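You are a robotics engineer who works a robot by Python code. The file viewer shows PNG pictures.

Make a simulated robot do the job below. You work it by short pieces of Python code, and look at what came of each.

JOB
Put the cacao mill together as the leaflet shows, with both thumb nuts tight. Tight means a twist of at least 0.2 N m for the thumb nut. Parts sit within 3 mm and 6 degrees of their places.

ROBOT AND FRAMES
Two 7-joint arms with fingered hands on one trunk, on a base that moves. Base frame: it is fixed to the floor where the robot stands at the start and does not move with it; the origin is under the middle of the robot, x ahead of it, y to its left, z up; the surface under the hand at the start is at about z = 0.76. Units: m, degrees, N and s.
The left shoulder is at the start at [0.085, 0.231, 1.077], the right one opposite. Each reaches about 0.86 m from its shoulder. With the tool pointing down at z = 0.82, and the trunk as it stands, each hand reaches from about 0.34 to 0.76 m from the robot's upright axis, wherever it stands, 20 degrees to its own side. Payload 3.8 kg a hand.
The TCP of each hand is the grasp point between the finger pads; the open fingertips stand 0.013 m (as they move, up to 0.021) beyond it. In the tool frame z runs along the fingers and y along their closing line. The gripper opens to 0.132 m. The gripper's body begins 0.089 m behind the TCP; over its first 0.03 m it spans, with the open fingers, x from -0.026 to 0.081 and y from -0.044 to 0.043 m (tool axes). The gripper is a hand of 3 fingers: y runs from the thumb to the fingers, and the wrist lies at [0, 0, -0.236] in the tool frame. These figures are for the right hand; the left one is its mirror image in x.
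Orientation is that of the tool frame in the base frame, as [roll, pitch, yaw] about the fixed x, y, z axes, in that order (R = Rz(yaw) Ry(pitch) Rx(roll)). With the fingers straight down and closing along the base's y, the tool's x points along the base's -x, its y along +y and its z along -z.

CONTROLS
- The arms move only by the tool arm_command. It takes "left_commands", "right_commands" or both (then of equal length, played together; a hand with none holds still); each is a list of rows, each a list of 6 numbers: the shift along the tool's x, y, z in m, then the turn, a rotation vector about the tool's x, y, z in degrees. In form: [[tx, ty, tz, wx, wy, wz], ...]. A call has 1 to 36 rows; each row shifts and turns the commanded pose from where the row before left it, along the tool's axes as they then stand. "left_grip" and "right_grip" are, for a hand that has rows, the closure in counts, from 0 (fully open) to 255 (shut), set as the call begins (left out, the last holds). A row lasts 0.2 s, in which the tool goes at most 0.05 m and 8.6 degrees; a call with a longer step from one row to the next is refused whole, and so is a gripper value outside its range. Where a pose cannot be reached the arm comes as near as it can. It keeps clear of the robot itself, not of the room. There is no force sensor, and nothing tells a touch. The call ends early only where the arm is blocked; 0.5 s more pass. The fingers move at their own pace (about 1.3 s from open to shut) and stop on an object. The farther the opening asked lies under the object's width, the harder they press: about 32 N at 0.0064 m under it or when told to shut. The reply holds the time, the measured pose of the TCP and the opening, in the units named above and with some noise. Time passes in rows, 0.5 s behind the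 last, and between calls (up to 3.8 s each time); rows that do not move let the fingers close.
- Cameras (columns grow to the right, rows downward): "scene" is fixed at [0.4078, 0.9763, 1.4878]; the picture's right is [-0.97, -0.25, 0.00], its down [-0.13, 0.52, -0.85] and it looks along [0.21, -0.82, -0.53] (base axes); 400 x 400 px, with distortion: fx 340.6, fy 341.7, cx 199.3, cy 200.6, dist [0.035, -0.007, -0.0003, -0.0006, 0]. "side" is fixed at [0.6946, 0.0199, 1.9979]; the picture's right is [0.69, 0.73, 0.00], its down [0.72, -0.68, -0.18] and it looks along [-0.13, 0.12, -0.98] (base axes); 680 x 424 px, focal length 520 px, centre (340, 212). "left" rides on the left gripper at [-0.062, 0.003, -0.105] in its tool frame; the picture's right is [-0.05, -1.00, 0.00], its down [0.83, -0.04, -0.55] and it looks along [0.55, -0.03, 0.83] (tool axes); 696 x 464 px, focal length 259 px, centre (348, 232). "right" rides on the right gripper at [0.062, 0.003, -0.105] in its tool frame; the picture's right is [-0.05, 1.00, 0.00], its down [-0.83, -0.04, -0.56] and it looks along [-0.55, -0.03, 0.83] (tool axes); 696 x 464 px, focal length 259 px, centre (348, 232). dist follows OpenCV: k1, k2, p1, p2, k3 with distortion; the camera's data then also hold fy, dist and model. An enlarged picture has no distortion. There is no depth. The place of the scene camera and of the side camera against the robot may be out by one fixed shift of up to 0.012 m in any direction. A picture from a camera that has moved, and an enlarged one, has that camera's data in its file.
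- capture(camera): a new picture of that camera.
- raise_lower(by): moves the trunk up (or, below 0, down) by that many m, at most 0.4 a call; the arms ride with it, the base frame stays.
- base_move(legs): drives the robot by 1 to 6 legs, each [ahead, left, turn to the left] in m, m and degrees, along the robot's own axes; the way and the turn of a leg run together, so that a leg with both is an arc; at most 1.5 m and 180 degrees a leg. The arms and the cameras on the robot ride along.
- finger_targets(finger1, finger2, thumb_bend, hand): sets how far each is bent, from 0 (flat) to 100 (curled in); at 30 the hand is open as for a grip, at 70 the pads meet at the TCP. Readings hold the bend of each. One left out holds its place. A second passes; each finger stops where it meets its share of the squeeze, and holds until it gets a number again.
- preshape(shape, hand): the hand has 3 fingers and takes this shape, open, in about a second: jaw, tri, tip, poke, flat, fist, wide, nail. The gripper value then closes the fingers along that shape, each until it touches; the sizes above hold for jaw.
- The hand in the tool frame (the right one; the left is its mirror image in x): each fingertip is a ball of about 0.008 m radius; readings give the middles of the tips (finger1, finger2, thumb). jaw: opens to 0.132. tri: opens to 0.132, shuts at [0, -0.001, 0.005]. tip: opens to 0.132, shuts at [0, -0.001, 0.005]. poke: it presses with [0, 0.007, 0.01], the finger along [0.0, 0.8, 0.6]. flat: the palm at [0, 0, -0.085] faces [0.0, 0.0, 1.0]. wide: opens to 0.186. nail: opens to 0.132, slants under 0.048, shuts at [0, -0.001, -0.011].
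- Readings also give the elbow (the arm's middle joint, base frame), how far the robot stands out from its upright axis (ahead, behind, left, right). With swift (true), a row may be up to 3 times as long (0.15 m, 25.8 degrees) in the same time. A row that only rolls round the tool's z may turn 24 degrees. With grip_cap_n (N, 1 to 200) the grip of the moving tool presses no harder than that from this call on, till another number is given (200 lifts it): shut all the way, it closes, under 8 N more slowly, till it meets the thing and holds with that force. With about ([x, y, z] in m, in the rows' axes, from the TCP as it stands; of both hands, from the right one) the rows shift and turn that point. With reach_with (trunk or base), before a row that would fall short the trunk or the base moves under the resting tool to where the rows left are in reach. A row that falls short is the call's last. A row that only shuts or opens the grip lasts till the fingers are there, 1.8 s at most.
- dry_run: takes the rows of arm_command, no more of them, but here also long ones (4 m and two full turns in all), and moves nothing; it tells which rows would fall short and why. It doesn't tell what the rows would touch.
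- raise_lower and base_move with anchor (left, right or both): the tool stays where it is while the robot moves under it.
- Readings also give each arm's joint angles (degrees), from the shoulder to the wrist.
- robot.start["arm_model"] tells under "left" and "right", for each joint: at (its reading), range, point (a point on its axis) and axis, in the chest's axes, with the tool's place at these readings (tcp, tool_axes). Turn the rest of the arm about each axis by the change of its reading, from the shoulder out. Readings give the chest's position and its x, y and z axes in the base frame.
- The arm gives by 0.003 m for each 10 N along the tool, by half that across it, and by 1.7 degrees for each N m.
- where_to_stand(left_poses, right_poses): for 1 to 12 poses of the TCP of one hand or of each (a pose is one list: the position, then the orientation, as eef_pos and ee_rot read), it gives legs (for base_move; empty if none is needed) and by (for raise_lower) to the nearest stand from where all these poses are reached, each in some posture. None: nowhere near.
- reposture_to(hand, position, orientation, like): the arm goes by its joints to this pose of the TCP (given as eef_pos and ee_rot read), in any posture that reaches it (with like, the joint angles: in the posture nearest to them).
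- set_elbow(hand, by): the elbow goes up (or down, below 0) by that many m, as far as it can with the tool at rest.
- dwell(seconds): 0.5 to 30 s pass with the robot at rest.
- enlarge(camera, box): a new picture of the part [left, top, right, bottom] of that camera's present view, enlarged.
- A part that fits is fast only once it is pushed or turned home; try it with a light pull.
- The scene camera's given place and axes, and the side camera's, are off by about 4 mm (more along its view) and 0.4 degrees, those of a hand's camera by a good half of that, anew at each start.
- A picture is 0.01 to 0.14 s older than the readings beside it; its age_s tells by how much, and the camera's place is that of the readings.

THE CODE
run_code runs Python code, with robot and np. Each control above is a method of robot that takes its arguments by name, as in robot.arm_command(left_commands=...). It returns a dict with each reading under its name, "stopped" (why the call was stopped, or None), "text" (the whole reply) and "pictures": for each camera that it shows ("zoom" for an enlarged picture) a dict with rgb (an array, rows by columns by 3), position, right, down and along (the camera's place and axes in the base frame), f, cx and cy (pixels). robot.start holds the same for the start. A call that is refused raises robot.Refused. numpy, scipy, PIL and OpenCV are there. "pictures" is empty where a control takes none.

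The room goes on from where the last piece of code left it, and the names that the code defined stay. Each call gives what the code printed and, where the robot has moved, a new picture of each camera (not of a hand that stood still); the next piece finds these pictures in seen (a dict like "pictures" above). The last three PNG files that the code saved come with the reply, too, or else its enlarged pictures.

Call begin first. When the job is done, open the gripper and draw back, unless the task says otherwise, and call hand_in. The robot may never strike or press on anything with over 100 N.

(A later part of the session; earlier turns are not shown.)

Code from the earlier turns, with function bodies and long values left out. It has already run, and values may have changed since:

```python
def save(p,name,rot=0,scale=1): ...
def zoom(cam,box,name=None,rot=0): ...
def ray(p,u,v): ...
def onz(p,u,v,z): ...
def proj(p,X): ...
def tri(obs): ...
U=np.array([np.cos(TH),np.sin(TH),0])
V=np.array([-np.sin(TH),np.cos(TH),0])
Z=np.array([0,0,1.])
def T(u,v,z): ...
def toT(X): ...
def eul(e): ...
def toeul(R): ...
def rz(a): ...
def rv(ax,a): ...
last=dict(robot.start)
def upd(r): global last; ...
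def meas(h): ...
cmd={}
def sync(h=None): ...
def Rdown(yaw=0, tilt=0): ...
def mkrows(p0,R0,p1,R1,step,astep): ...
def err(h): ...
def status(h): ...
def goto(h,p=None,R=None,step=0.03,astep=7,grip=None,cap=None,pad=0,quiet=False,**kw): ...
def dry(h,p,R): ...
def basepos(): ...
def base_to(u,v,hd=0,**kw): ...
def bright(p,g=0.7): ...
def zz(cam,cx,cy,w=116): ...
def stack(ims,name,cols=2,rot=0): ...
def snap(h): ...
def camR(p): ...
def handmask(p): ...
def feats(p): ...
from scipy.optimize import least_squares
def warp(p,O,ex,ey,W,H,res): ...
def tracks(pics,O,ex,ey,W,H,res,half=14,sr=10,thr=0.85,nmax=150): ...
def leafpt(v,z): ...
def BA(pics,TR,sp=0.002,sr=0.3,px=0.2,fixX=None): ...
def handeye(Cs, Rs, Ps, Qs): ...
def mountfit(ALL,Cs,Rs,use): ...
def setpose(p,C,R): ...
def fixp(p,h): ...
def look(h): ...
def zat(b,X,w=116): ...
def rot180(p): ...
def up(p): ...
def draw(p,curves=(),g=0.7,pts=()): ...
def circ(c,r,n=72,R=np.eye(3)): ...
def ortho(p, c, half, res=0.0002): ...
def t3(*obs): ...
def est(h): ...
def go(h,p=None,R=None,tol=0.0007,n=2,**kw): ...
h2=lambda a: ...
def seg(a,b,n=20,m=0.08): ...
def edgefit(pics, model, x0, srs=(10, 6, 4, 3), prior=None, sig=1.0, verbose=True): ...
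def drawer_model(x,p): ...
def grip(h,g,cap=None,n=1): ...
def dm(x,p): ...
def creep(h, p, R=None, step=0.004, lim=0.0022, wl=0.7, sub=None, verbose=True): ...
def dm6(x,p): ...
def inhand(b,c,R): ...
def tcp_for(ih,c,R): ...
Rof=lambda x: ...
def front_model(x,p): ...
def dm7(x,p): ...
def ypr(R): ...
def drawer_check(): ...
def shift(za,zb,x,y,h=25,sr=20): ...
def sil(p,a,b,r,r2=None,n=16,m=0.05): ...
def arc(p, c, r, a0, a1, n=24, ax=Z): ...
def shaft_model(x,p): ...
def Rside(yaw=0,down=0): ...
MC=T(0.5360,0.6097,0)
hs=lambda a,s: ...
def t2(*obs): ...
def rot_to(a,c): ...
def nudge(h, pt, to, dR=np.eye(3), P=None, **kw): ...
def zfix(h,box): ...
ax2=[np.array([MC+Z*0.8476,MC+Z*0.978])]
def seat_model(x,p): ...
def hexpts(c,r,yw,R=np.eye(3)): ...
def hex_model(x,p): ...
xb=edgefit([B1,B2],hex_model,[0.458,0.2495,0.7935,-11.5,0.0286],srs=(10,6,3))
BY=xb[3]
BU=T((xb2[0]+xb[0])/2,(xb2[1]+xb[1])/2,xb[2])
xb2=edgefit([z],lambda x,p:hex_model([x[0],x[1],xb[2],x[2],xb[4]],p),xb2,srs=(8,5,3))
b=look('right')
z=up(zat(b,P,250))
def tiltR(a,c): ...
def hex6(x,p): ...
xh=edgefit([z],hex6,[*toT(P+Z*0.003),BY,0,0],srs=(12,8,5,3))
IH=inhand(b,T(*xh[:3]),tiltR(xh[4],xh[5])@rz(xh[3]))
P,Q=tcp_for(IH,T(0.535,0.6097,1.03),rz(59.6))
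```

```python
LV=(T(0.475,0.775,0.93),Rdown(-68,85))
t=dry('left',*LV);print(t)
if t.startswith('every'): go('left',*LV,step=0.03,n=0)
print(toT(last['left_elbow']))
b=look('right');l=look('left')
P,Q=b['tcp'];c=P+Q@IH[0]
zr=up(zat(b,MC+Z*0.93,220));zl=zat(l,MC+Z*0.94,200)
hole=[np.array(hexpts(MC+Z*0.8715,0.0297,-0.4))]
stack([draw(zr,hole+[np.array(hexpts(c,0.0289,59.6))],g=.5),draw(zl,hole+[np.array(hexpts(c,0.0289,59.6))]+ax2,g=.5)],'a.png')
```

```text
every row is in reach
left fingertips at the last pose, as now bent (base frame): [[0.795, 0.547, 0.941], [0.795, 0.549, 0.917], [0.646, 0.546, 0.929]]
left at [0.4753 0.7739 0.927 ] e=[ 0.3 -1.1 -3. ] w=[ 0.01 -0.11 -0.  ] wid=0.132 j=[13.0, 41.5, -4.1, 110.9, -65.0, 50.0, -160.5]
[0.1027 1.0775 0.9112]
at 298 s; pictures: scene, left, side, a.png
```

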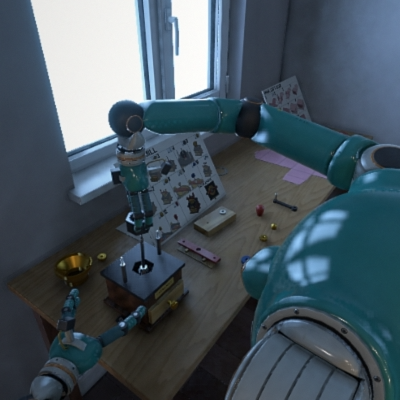

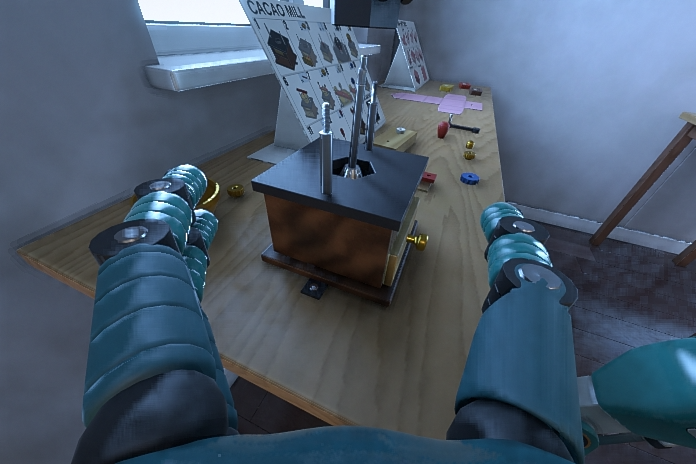

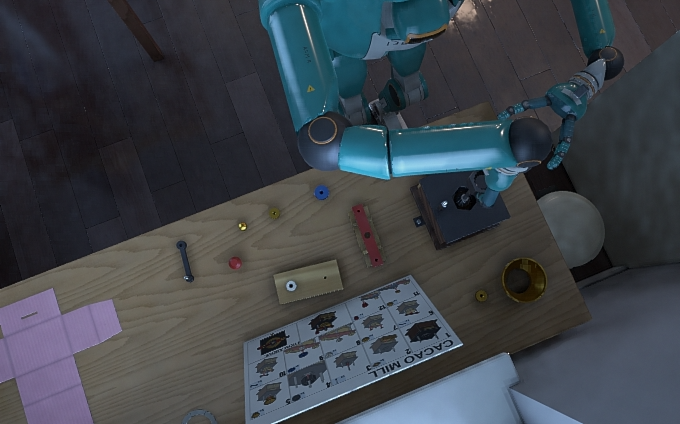

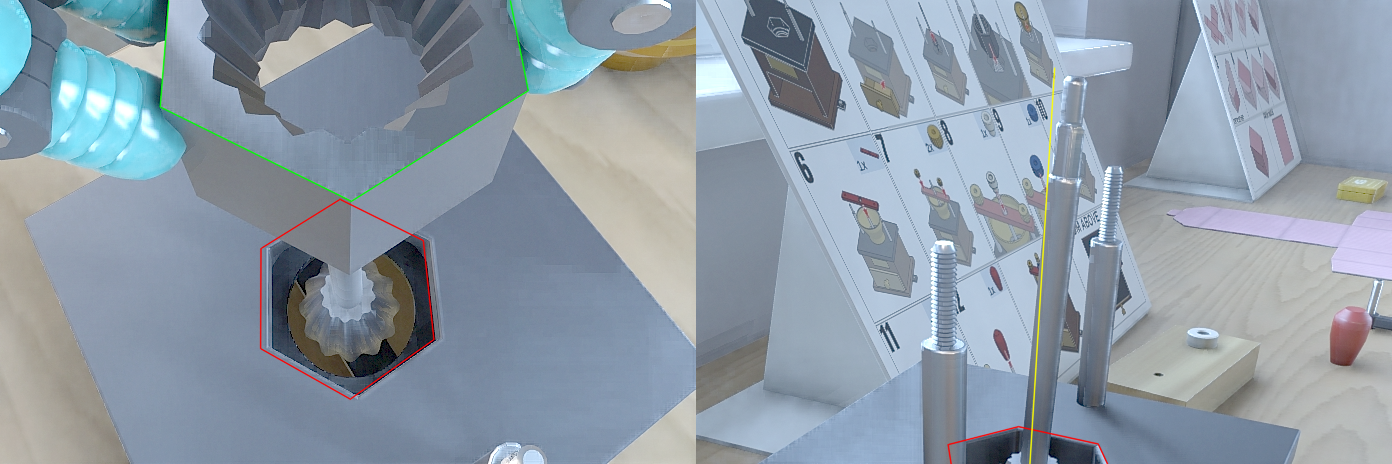

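```python
goto('right',cmd['right'][0]-Z*0.04,step=0.01,pad=1)
l=look('left');zl0=zat(l,MC+Z*0.95,200)
goto('right',cmd['right'][0]-Z*0.055,step=0.01,pad=1)
b=look('right');l=look('left');P,Q=b['tcp'];c=P+Q@IH[0]
def plate_model(x,p):
    R=rz(x[3]);c0=T(*x[:3]);a=0.0768;C=[c0+R@(U*i+V*j)*a for i,j in[(1,1),(1,-1),(-1,-1),(-1,1),(1,1)]]
    return [seg(C[i],C[i+1],40,0.03) for i in range(4)]
def rim_model(x,p,idx=range(6)):
    Pn=hexpts(T(*x[:3]),0.0299,x[3]);return [seg(Pn[i],Pn[i+1],12) for i in idx]
zr=up(zat(b,MC+Z*0.905,230));zw=up(zat(b,MC+Z*0.89,420));zl=zat(l,MC+Z*0.895,130)
x0=[0.536,0.6097,0.8712,-0.4]
save(draw(zr,rim_model(x0,0)+[np.array(hexpts(c,0.0289,59.6))],g=.5),'a.png',scale=1.5)
stack([draw(zw,plate_model(x0,0),g=.5),draw(zl,rim_model(x0,0)+[np.array(hexpts(c-Z*0.0335,0.0289,59.6))],g=.5),draw(zl0)],'b.png')
```

```text
right T=[0.5327 0.6098 0.9853] err_mm=[-0.8 -0.  -1.1] werr=[-0.  -0.3 -0.1] w=0.045 j=[101.8, 36.2, -68.1, 85.3, 92.5, -95.3, -78.7]
right T=[0.5323 0.6093 0.9315] err_mm=[-1.2 -0.5  0.1] werr=[ 0.2 -0.1  0.1] w=0.045 j=[96.8, 35.0, -70.1, 85.7, 88.3, -91.1, -78.9]
at 301 s; pictures: scene, right, side, a.png, b.png
```

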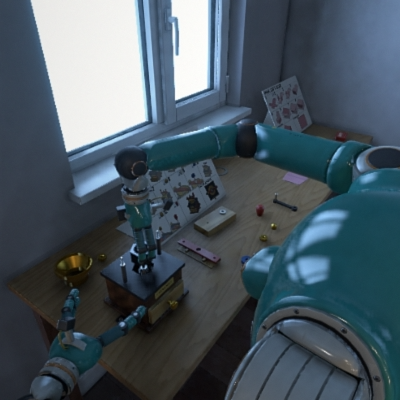

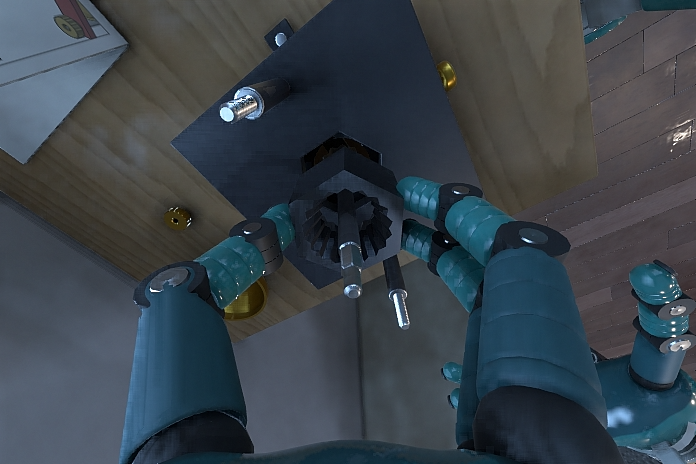

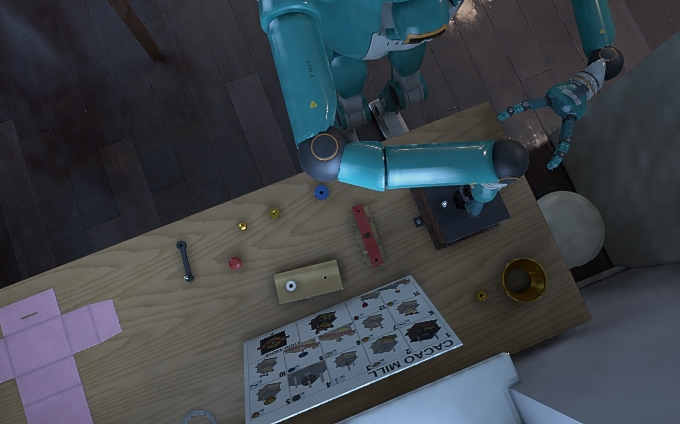

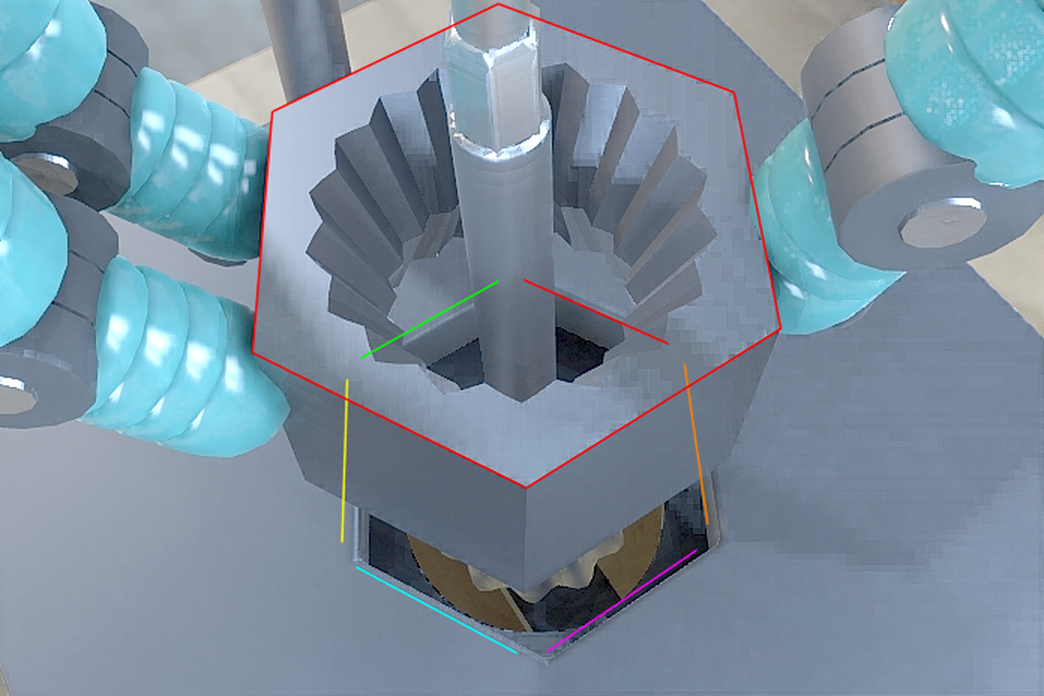

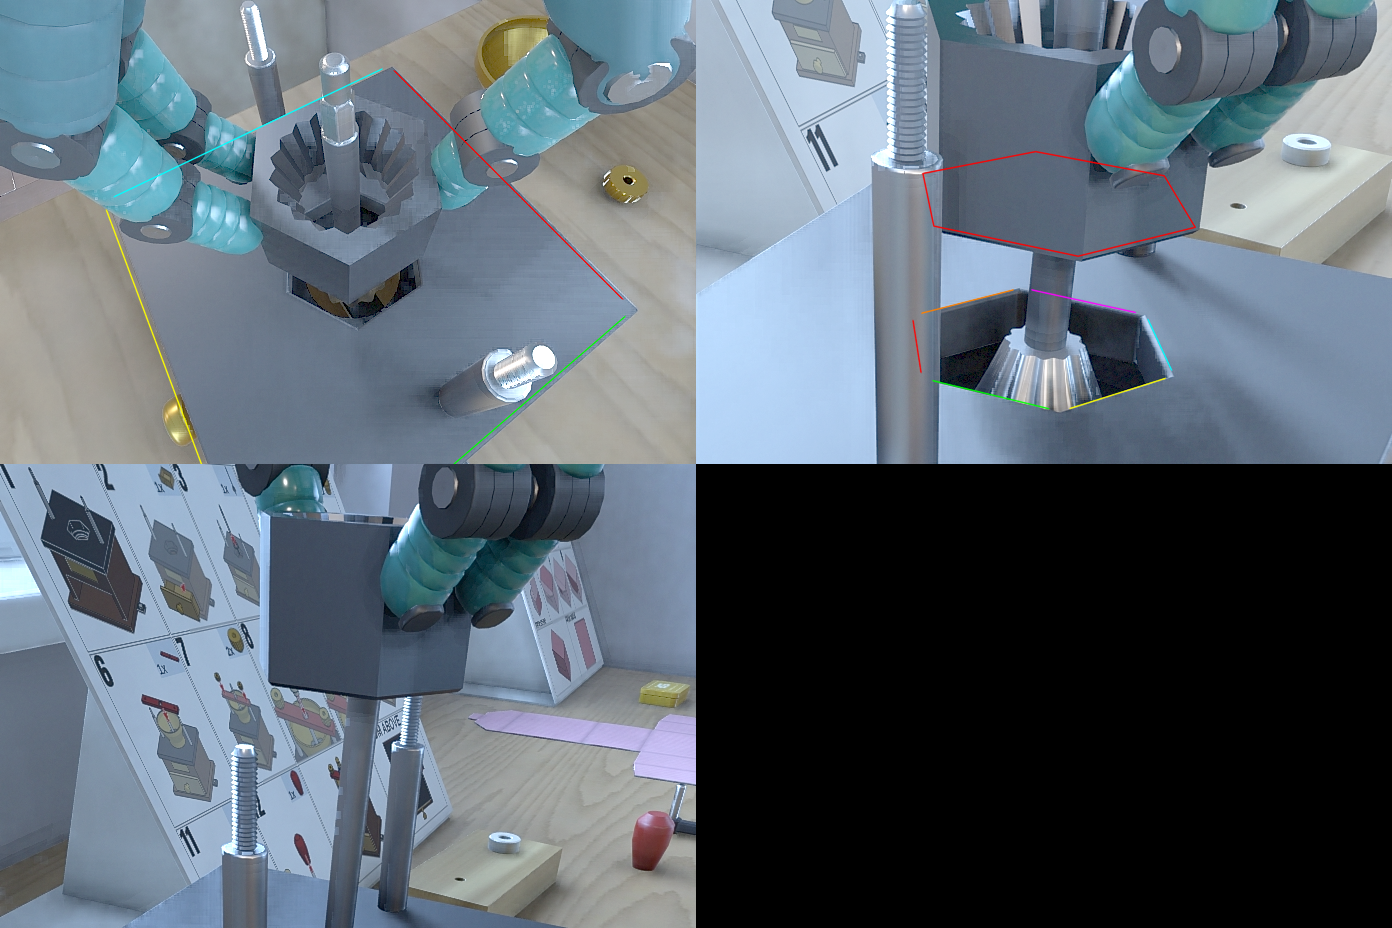

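```python
def plate_vis(x,p):
    cs=plate_model(x,p);out=[]
    hm=handmask2
    return cs
def locate_mill(b,x0=None,w=420):
    zw=up(zat(b,MC+Z*0.89,w));x=edgefit([zw],plate_model,x0 if x0 is not None else [0.536,0.6097,0.8712,-0.4],srs=(10,6,4,2.5),prior=[.003,.003,.001,.3]);return x,zw
xp,zw=locate_mill(b)
print('burr',toT(c),'offset mm',(xp[:2]-toT(c)[:2])*1e3, 'yaw burr',ypr(Q@IH[1]))
Rb=Q@IH[1]
nudge('right',c,T(xp[0],xp[1],xp[2]+0.0335+0.004),rz(60+xp[3])@Rb.T,P=P)
b=look('right');l=look('left');P,Q=b['tcp'];c=P+Q@IH[0]
xp,zw=locate_mill(b,xp)
print('burr',toT(c),'offset mm',(xp[:3]-toT(c)[:3])*1e3, 'yaw burr',ypr(Q@IH[1]))
zr=up(zat(b,MC+Z*0.89,200));zl=zat(l,MC+Z*0.88,116)
stack([draw(zw,plate_model(xp,0),g=.5),draw(zr,[np.array(hexpts(c,0.0289,59.6))],g=.5),draw(zl,g=.5)],'a.png')
```

```text
fit [ 0.5375  0.6082  0.8708 -0.35  ] med px 0.04 inl 0.96
burr [0.5347 0.6097 0.9356] offset mm [ 2.8367 -1.5006] yaw burr [59.6145 -0.1479  0.1317]
right T=[0.5356 0.607  0.9048] err_mm=[-0.8 -1.3  0.8] werr=[0.3 0.  0. ] w=0.045 j=[95.1, 34.4, -72.4, 84.5, 86.8, -88.3, -80.0]
fit [ 0.5363  0.6079  0.8711 -0.2733] med px 0.07 inl 0.93
burr [0.5372 0.607  0.9087] offset mm [ -0.956    0.9655 -37.5789] yaw burr [59.6762 -0.103   0.1455]
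at 303 s; pictures: scene, right, side, a.png
```

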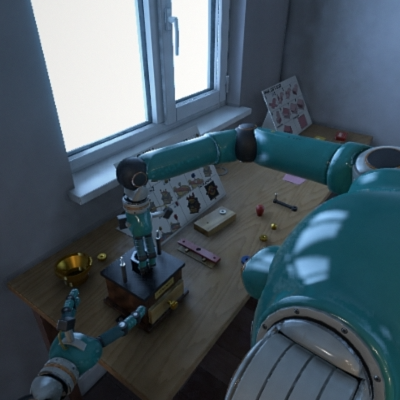

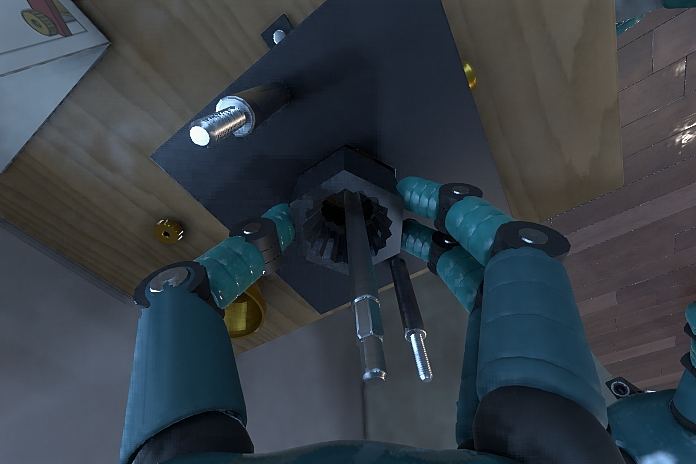

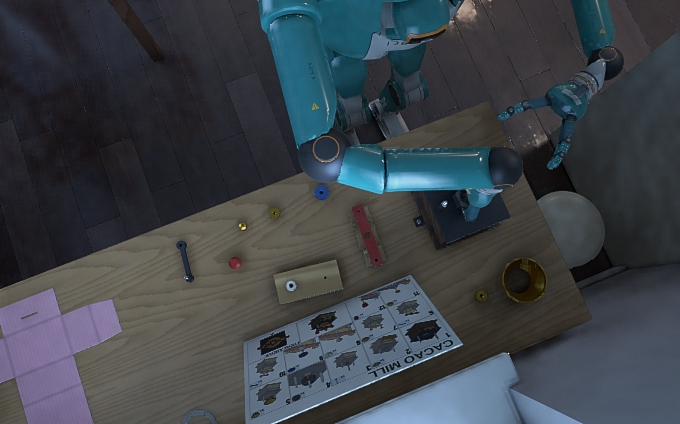

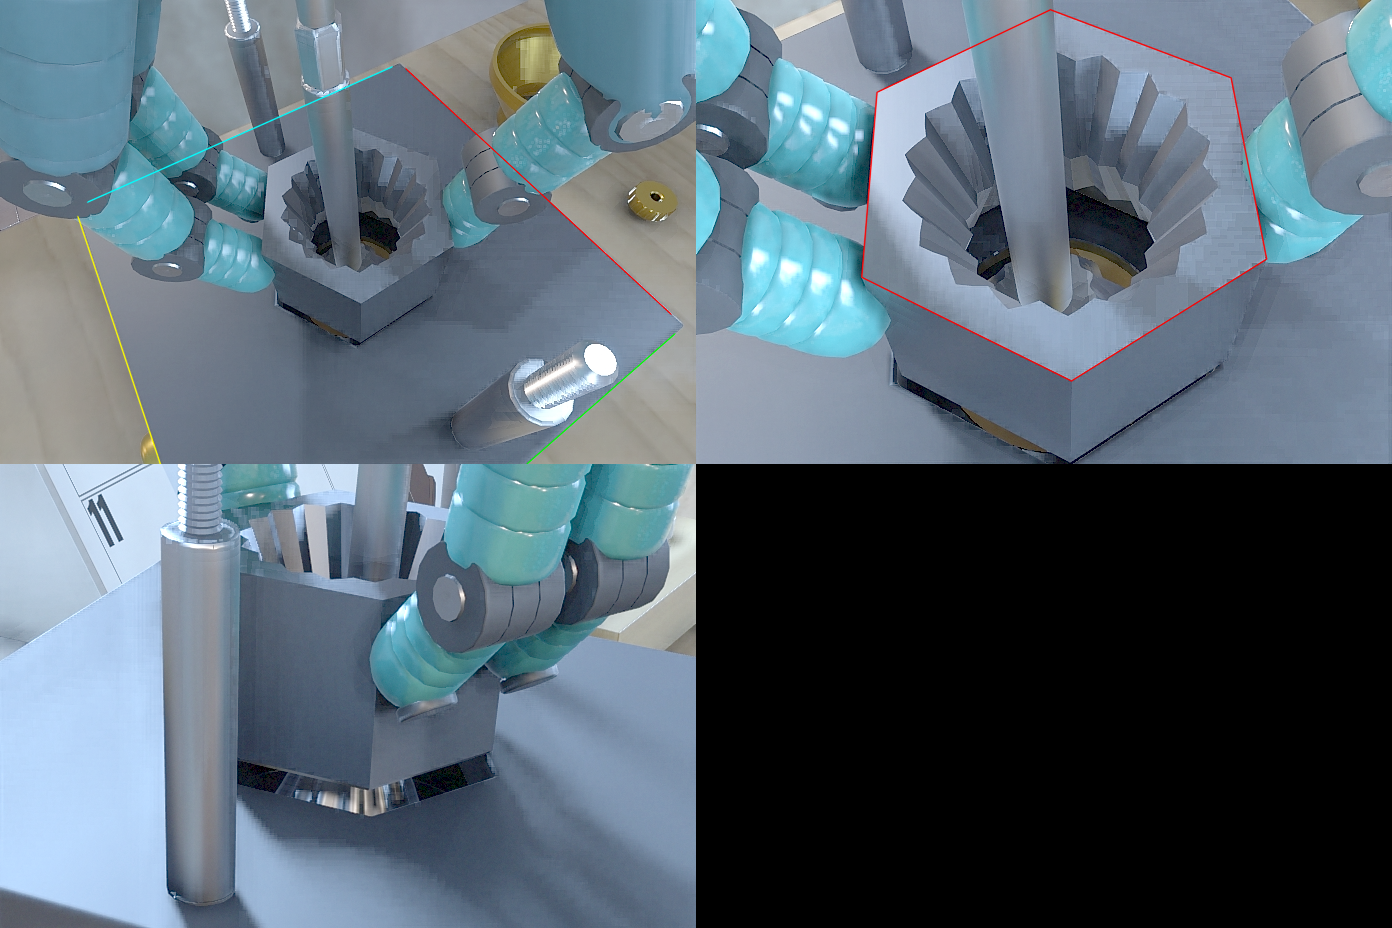

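```python
def burr_off():
    global xp
    b=look('right');P,Q=b['tcp'];c=P+Q@IH[0]
    xp,zw=locate_mill(b,xp);d=(xp[:3]-toT(c));print('offset mm',d*1e3,'TCP above plate',(P[2]-xp[2])*1e3);return T(d[0],d[1],0),d[2]
goto('right',cmd['right'][0]+T(-0.00096,0.00097,-0.002),pad=1,quiet=True)
d,dz=burr_off()
if np.linalg.norm(d)>0.0003:
    goto('right',cmd['right'][0]+d,pad=1,quiet=True);d,dz=burr_off()
for i in range(3):
    goto('right',cmd['right'][0]-Z*0.002,pad=1,quiet=True);d,dz=burr_off()
l=look('left');b=look('right');stack([draw(zat(l,MC+Z*0.88,116),g=.5),draw(up(b))],'a.png')
```

```text
fit [ 0.5373  0.6088  0.8707 -0.3177] med px 0.07 inl 0.95
offset mm [  0.6171   0.481  -35.0626] TCP above plate 31.417870116781323
fit [ 0.5376  0.6087  0.8715 -0.3765] med px 0.02 inl 0.96
offset mm [  0.2808  -0.7172 -35.6953] TCP above plate 32.05012052728951
fit [ 0.5374  0.6082  0.8716 -0.4587] med px 0.02 inl 0.93
offset mm [ -0.0983  -0.6844 -33.3896] TCP above plate 29.744974455162556
fit [ 0.5375  0.6095  0.8712 -0.3266] med px 0.02 inl 0.95
offset mm [ -0.3667  -0.5531 -32.0195] TCP above plate 28.374905824766984
fit [ 0.5375  0.6089  0.8714 -0.2989] med px 0.0 inl 0.96
offset mm [ -0.5368  -0.682  -29.3617] TCP above plate 25.71750680377982
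at 305 s; pictures: scene, right, side, a.png
```

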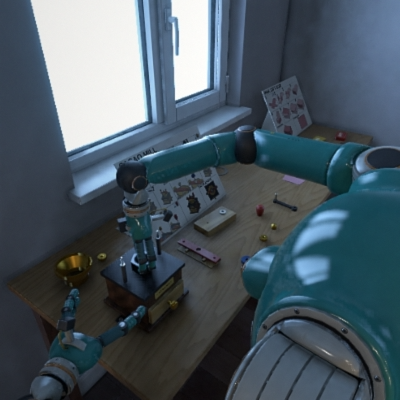

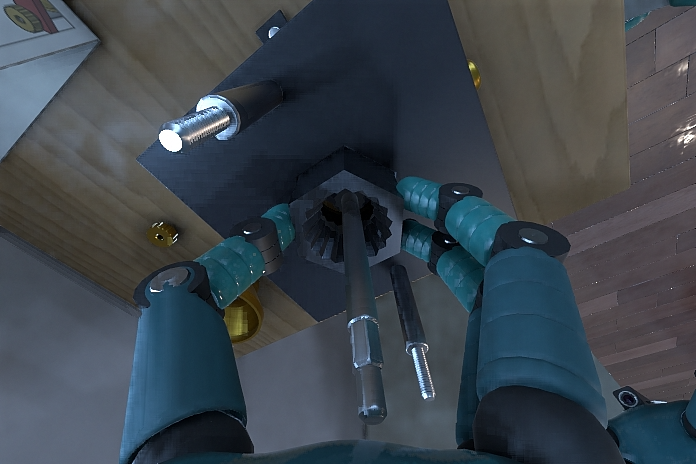

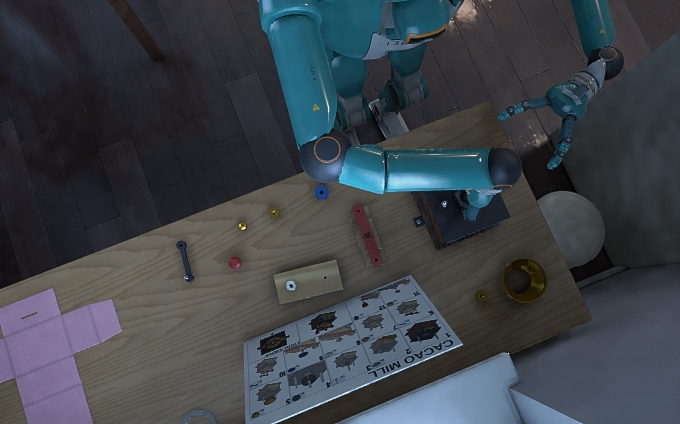

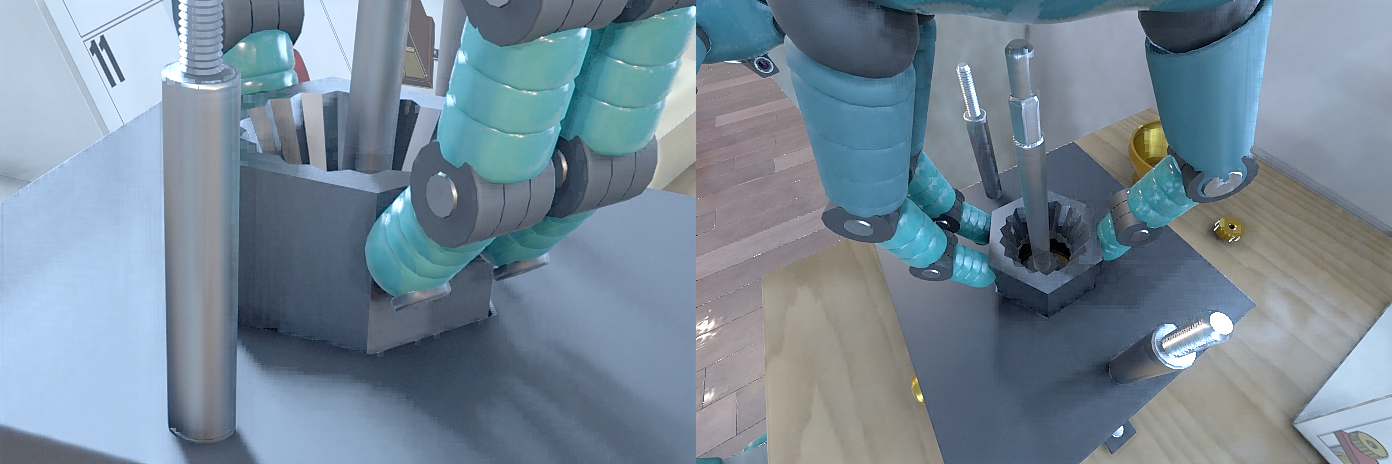

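```python
goto('right',cmd['right'][0]-Z*0.0035+T(-0.0003,-0.0004,0),pad=1,quiet=True);d,dz=burr_off()
grip('right',255,2.5,n=3)
b=look('right');i1=draw(zat(look('left'),MC+Z*0.88,116),g=.5)
grip('right',140,5)
i2=draw(zat(look('left'),MC+Z*0.88,116),g=.5)
goto('right',cmd['right'][0]+Z*0.03,step=0.01)
b=look('right');z=up(zat(b,MC+Z*0.8875,200));xp,zw=locate_mill(b,xp)
xh=edgefit([z],hex_model,[xp[0],xp[1],0.8875,59.6,0.0289],srs=(12,8,4,3),prior=[.01,.01,.01,2,1e-6])
print((xh[:3]-xp[:3])*1e3)
stack([i1,i2,draw(z,hex_model(xh,0),g=.5)],'a.png')
```

```text
fit [ 0.537   0.609   0.87   -0.2464] med px 0.0 inl 0.96
offset mm [ -0.5891  -0.6423 -25.9909] TCP above plate 22.34851581077035
grip 255 w 0.046 [57.0, 57.0, 55.0] [[0.0116, 0.029, 0.0046], [-0.0123, 0.0286, 0.005], [-0.0002, -0.0343, 0.0043]] None
grip 140 w 0.0586 [52.0, 52.0, 52.0] [[0.0123, 0.0375, 0.0051], [-0.0122, 0.0367, 0.0061], [0.0003, -0.0391, 0.0035]] None
right T=[0.5363 0.609  0.9239] err_mm=[ 0.6 -0.3  1.4] werr=[ 0.4 -0.   0. ] w=0.0589 j=[96.3, 34.7, -71.0, 84.8, 87.9, -90.2, -79.7]
fit [ 0.5382  0.6085  0.871  -0.2688] med px 0.06 inl 0.95
fit [ 0.5384  0.6085  0.8855 59.8649  0.0289] med px 0.06 inl 1.0
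[ 0.2008  0.0291 14.5165]
at 309 s; pictures: scene, right, side, a.png
```

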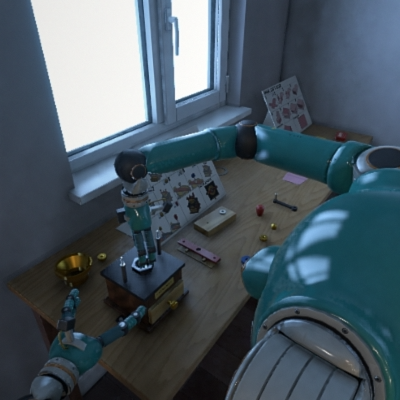

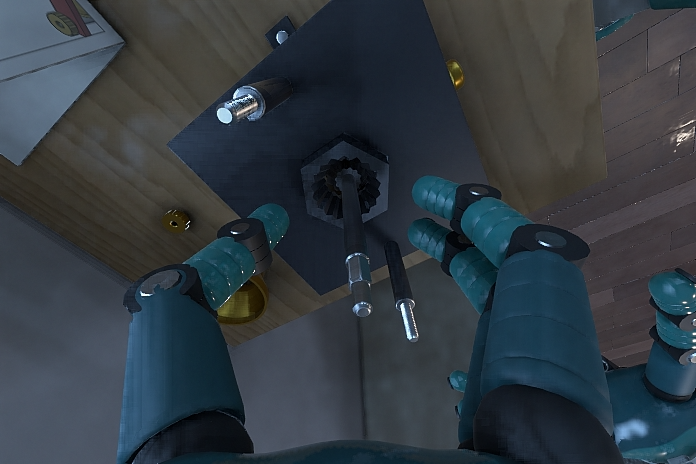

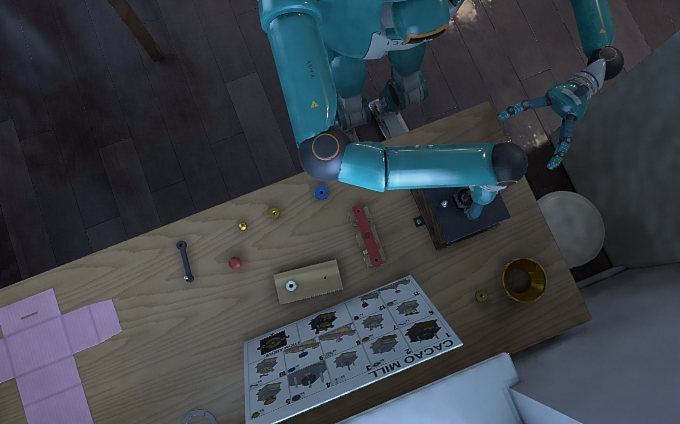

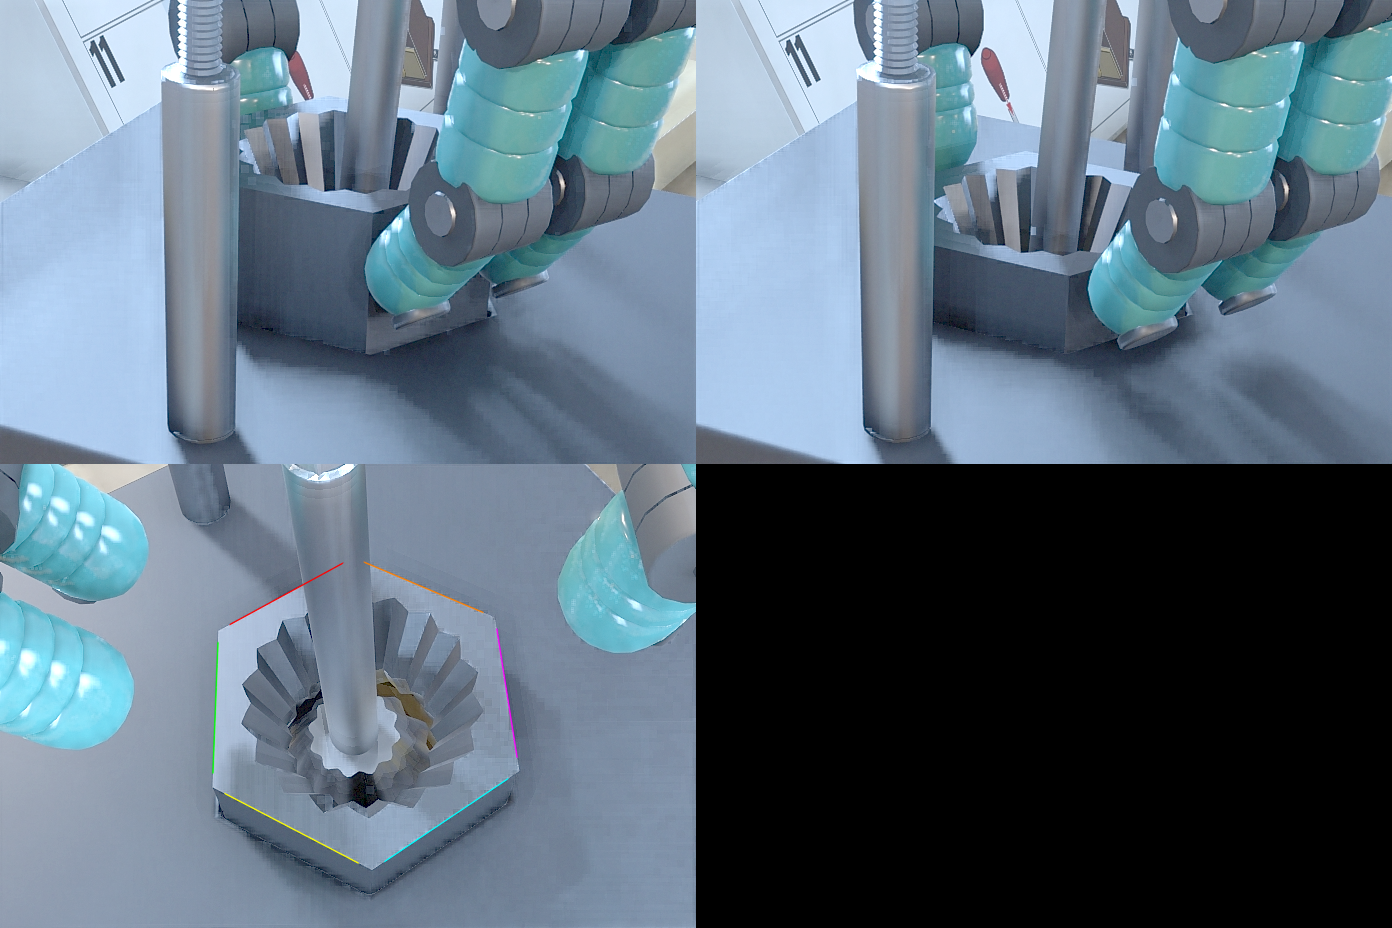

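```python
goto('right',cmd['right'][0]+Z*0.12,step=0.02)
goto('left',T(0.47,0.80,1.08),Rdown(-60,65),step=0.03)
print(toT(last['left_elbow']))
def pose6(p,R): return [float(a) for a in list(p)+list(toeul(R))]
HP=T(0.751,0.688,0.81)
print(robot.where_to_stand(right_poses=[pose6(HP,Rdown(20,0)),pose6(HP+Z*0.22,Rdown(20,0)),pose6(T(0.745,0.585,0.77),Rdown(20,0))])['text'])
print(robot.where_to_stand(left_poses=[pose6(HP,Rdown(180,0)),pose6(HP+Z*0.22,Rdown(180,0)),pose6(T(0.745,0.585,0.77),Rdown(180,0))])['text'])
save(bright(zz('side',390,70,240)),'a.png')
```

```text
right T=[0.5347 0.61   1.0438] err_mm=[-1.   0.6  1.3] werr=[0.5 0.1 0. ] w=0.0587 j=[107.0, 36.8, -65.4, 81.9, 96.8, -100.2, -80.3]
left T=[0.4692 0.8008 1.0782] err_mm=[-0.8  0.8 -1.8] werr=[ 0.  -0.1  0.1] w=0.132 j=[24.3, 76.0, 3.5, 130.6, -77.1, 45.4, -106.3]
[0.1501 1.1754 1.0809]
legs: [[0.0, 0.0, 60.0]]
by: -0.1
legs: [[0.225, -0.225, 0.0]]
by: 0.0
at 312 s; pictures: scene, right, left, side, a.png
```

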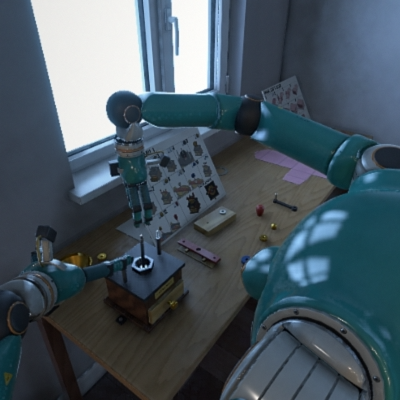

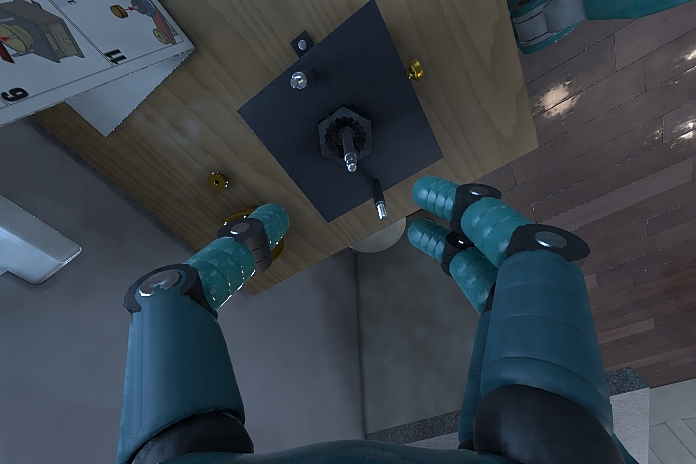

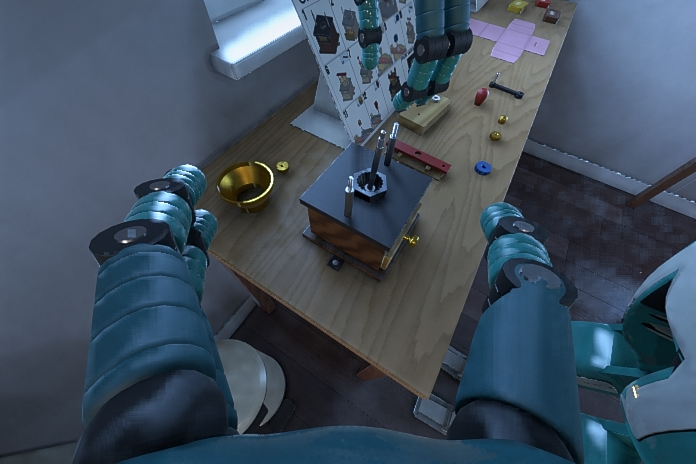

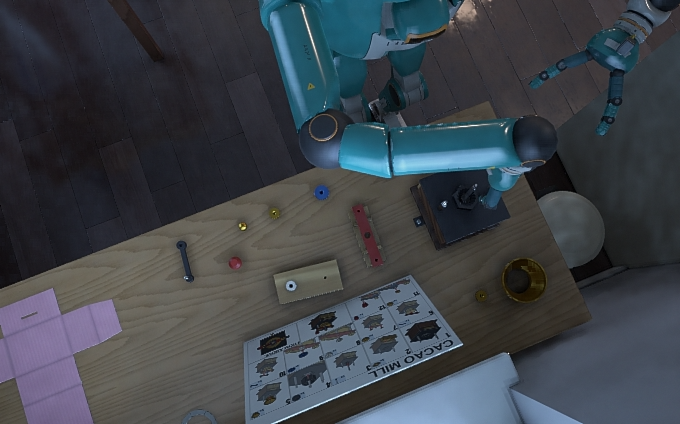

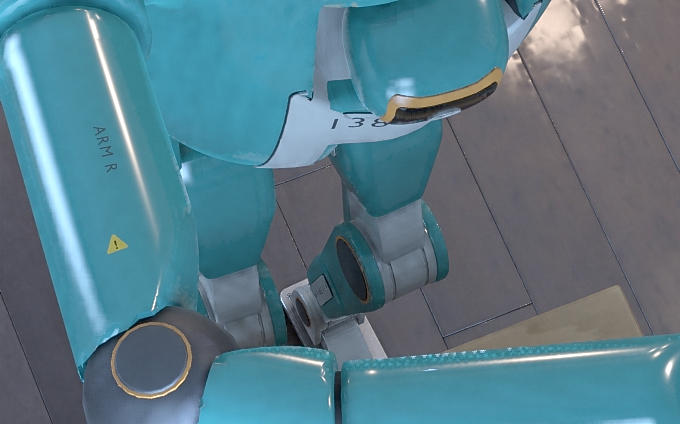

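```python
goto('right',T(0.50,0.45,1.10),Rdown(10,5),step=0.04,grip=0)
goto('left',T(0.47,0.80,1.18),Rdown(-60,65),step=0.03)
r=upd(robot.base_move(legs=[[0,0,33]]));sync();print(basepos(),r['stopped'],status('right'))
r=upd(robot.raise_lower(by=-0.08,anchor='right'));sync();print(r['stopped'],status('right'),status('left'),last['chest position'],last['stands out'])
print(dry('right',HP+Z*0.12,Rdown(30,0)))
```

```text
right T=[0.5009 0.4512 1.1018] err_mm=[0.9 1.2 1.8] werr=[0.3 0.2 0.2] w=0.1315 j=[104.7, 66.1, -60.6, 104.3, 103.4, -101.0, -35.8]
left T=[0.4683 0.7994 1.1787] err_mm=[-1.7 -0.6 -1.3] werr=[-0.1 -0.2  0.1] w=0.132 j=[38.1, 83.1, 6.0, 126.8, -67.4, 51.7, -99.0]
(np.float64(0.03942223620281406), np.float64(0.6261746779396061), 32.2) None right T=[0.523  0.7233 1.1014] err_mm=[0. 0. 0.] werr=[0. 0. 0.] w=0.1315 j=[104.6, 66.1, -60.6, 104.3, 103.4, -101.0, -35.9]
None right T=[0.5238 0.7234 1.1013] err_mm=[0. 0. 0.] werr=[0. 0. 0.] w=0.1315 j=[123.7, 68.5, -52.3, 102.3, 110.4, -114.0, -31.1] left T=[0.3097 1.0021 1.0989] err_mm=[0. 0. 0.] werr=[0. 0. 0.] w=0.132 j=[41.6, 78.5, 24.1, 132.6, -71.2, 60.9, -91.2] [0.3013, 0.5779, 1.0782] [0.511, 0.28, 0.621, 0.493]
every row is in reach
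right fingertips at the last pose, as now bent (base frame): [[0.925, 0.444, 0.925], [0.948, 0.447, 0.925], [0.96, 0.298, 0.926]]
at 320 s; pictures: scene, right, left, side
```

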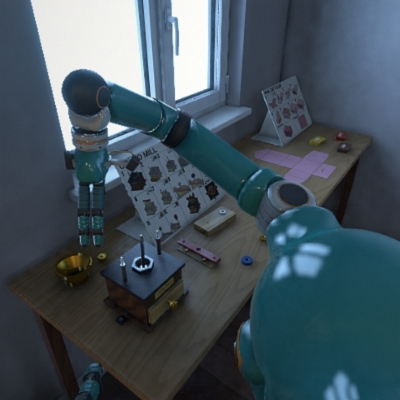

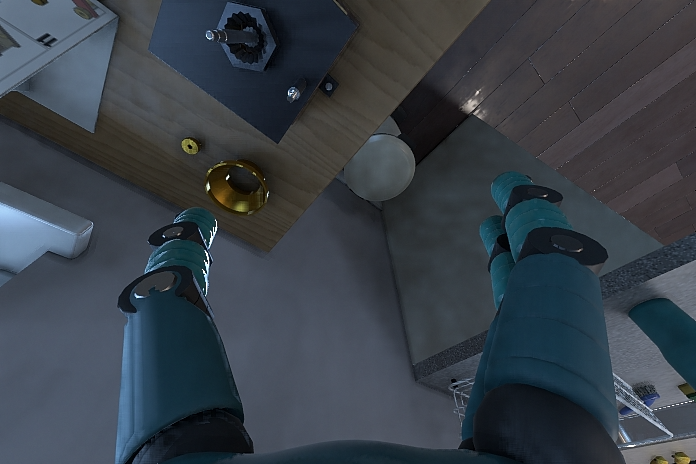

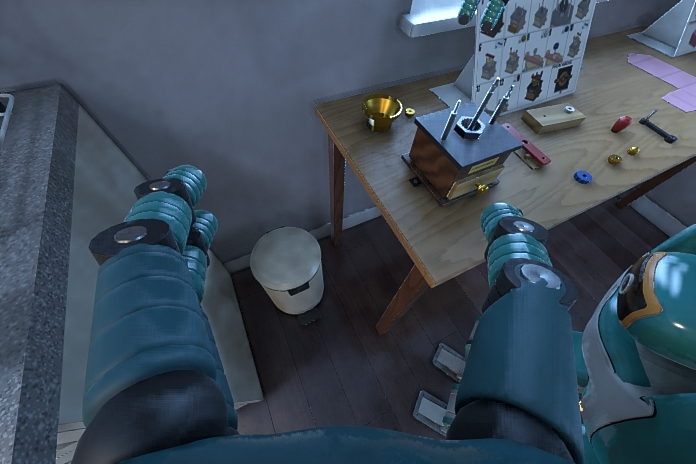

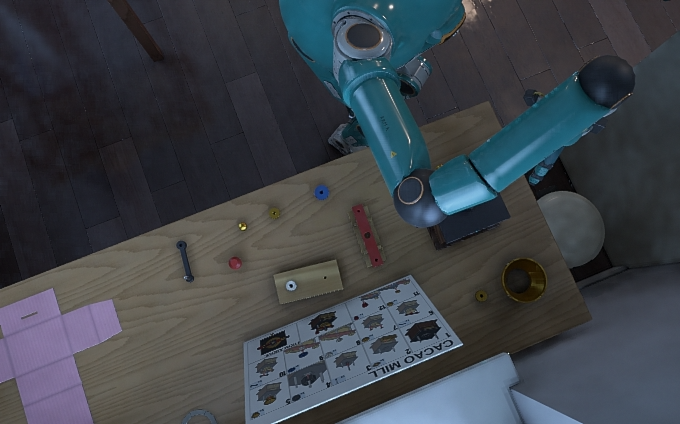

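```python
go('right',T(0.70,0.70,0.98),Rdown(-5,5),step=0.03,n=0);print(toT(last['right_elbow']))
h1=look('right');H1=up(zat(h1,HP,200));N1=up(zat(h1,T(0.745,0.585,0.77),116))
go('right',T(0.745,0.66,0.92),Rdown(55,0),step=0.03,n=0);print(toT(last['right_elbow']))
h2_=look('right');H2=up(zat(h2_,HP,260));N2=up(zat(h2_,T(0.745,0.585,0.77),116))
stack([draw(H1),draw(H2),draw(N1),draw(N2)],'a.png')
```

```text
right at [0.6987 0.7009 0.9805] e=[-1.3  0.9  0.5] w=[-0.13 -0.    0.09] wid=0.1315 j=[121.2, 71.2, -76.8, 80.4, 98.1, -97.6, -15.9]
[0.5482 0.4377 1.1629]
right at [0.743  0.6606 0.9195] e=[-2.   0.6 -0.5] w=[-0.23  0.06  0.11] wid=0.1315 j=[109.9, 70.9, -73.2, 69.6, 96.8, -94.5, -88.6]
[0.5539 0.4312 1.1279]
at 324 s; pictures: scene, right, side, a.png
```

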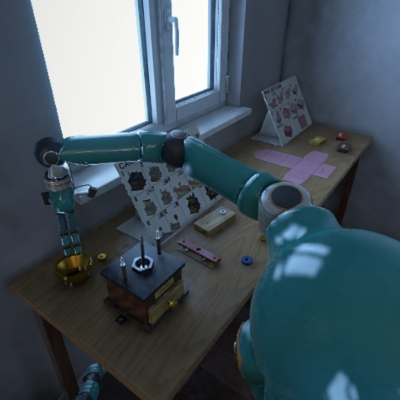

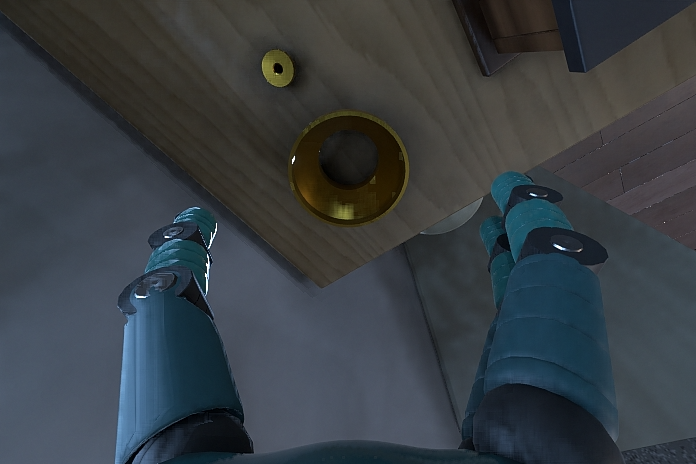

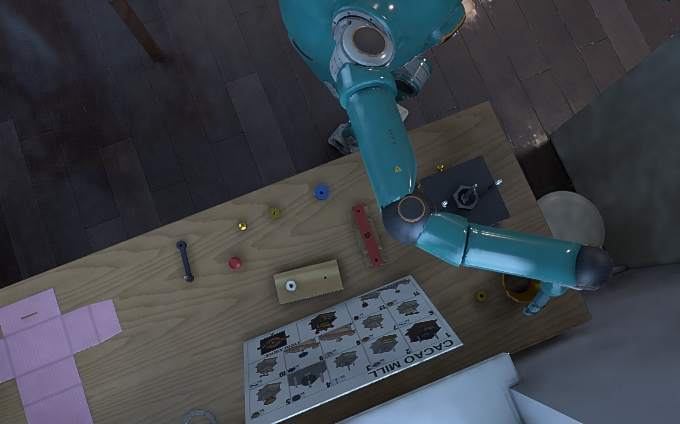

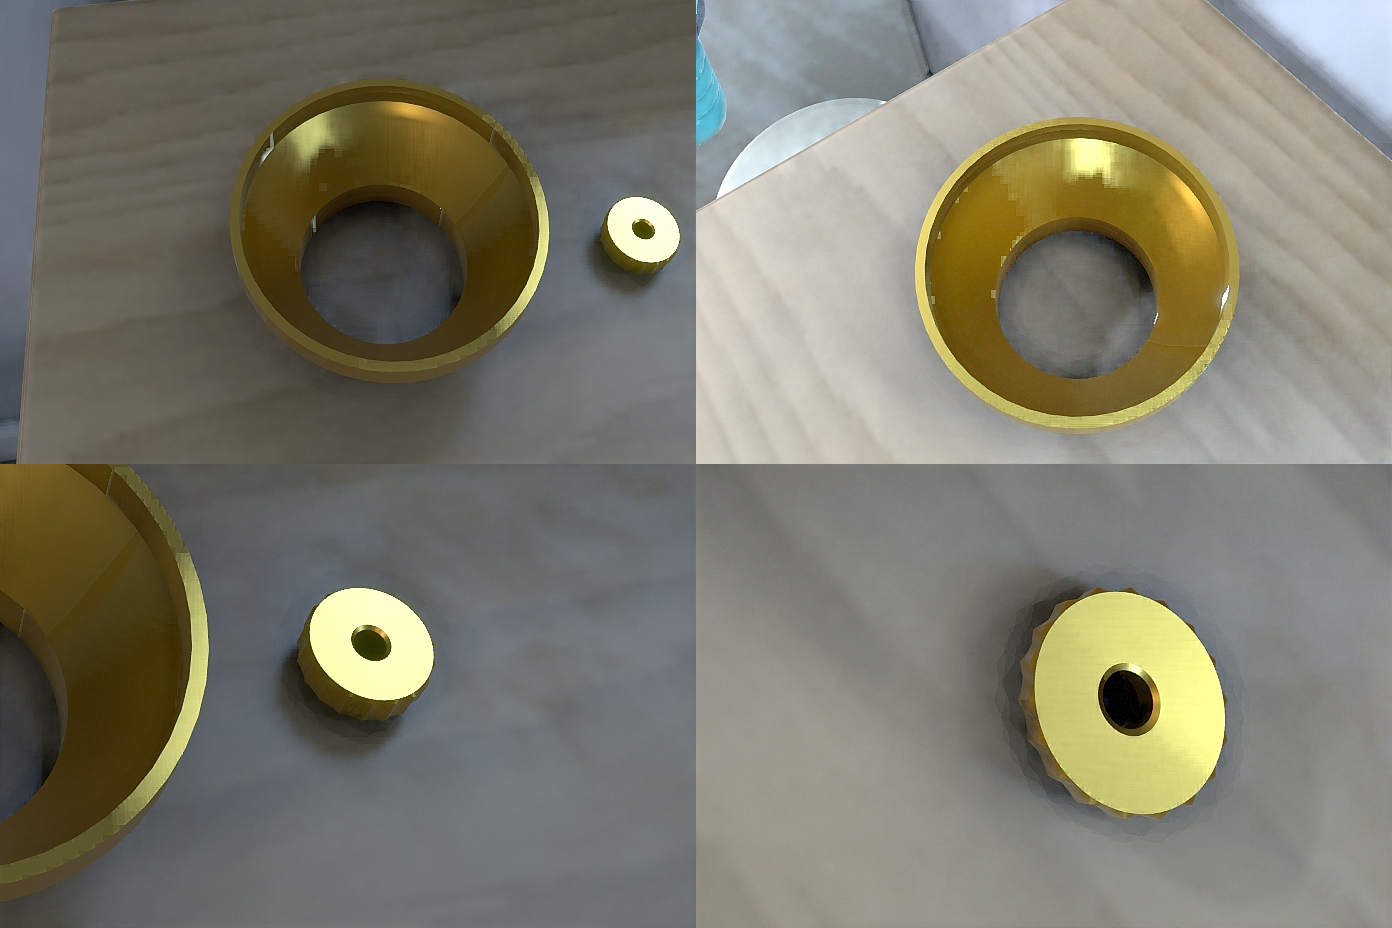

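```python
def circ_from(pics_pts,z0):
    # pics_pts: [(pic,[(u,v),...])]; fit a level circle
    def res(x): return np.concatenate([[np.linalg.norm(toT(onz(p,u,v,x[2]))[:2]-x[:2])-x[3] for u,v in pts] for p,pts in pics_pts])
    c=np.mean([toT(onz(pics_pts[0][0],u,v,z0)) for u,v in pics_pts[0][1]],0)
    return least_squares(res,[c[0],c[1],z0,0.01],x_scale=1e-3).x
xho=circ_from([(H1,[(230,222),(385,79),(549,230),(390,369)]),(H2,[(219,272),(385,116),(544,265),(380,428)])],0.81);print(xho)
def ring(x,p): return [arc(p,T(*x[:3]),x[3],80,280,50)]
xho=edgefit([H1,H2],ring,xho,srs=(5,3))
xn2=circ_from([(N1,[(309,170),(362,123),(434,188),(380,236)]),(N2,[(339,220),(420,127),(529,255),(445,350)])],0.775);print(xn2)
xth=circ_from([(H1,[(301,268),(380,184),(468,268),(385,344)]),(H2,[(300,300),(380,217),(462,295),(380,379)])],0.78);print('throat',xth)
print(t3((N1,371,178),(N2,433,235)))
sb=zat(look('left'),HP-Z*0.025,116)
stack([draw(H1,ring(xho,H1)),draw(H2,ring(xho,H2)),draw(sb,[circ(T(*xho[:3]),xho[3]),circ(T(xho[0],xho[1],0.76),0.034)])],'a.png')
```

```text
[0.7543 0.6736 0.8144 0.0507]
fit [0.7543 0.6739 0.8137 0.051 ] med px 0.23 inl 1.0
[0.7533 0.5779 0.7742 0.0128]
throat [0.754  0.6734 0.7755 0.0296]
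(array([0.7532, 0.578 , 0.7744]), [0.0001, 0.0001])
at 324 s; pictures: a.png
```

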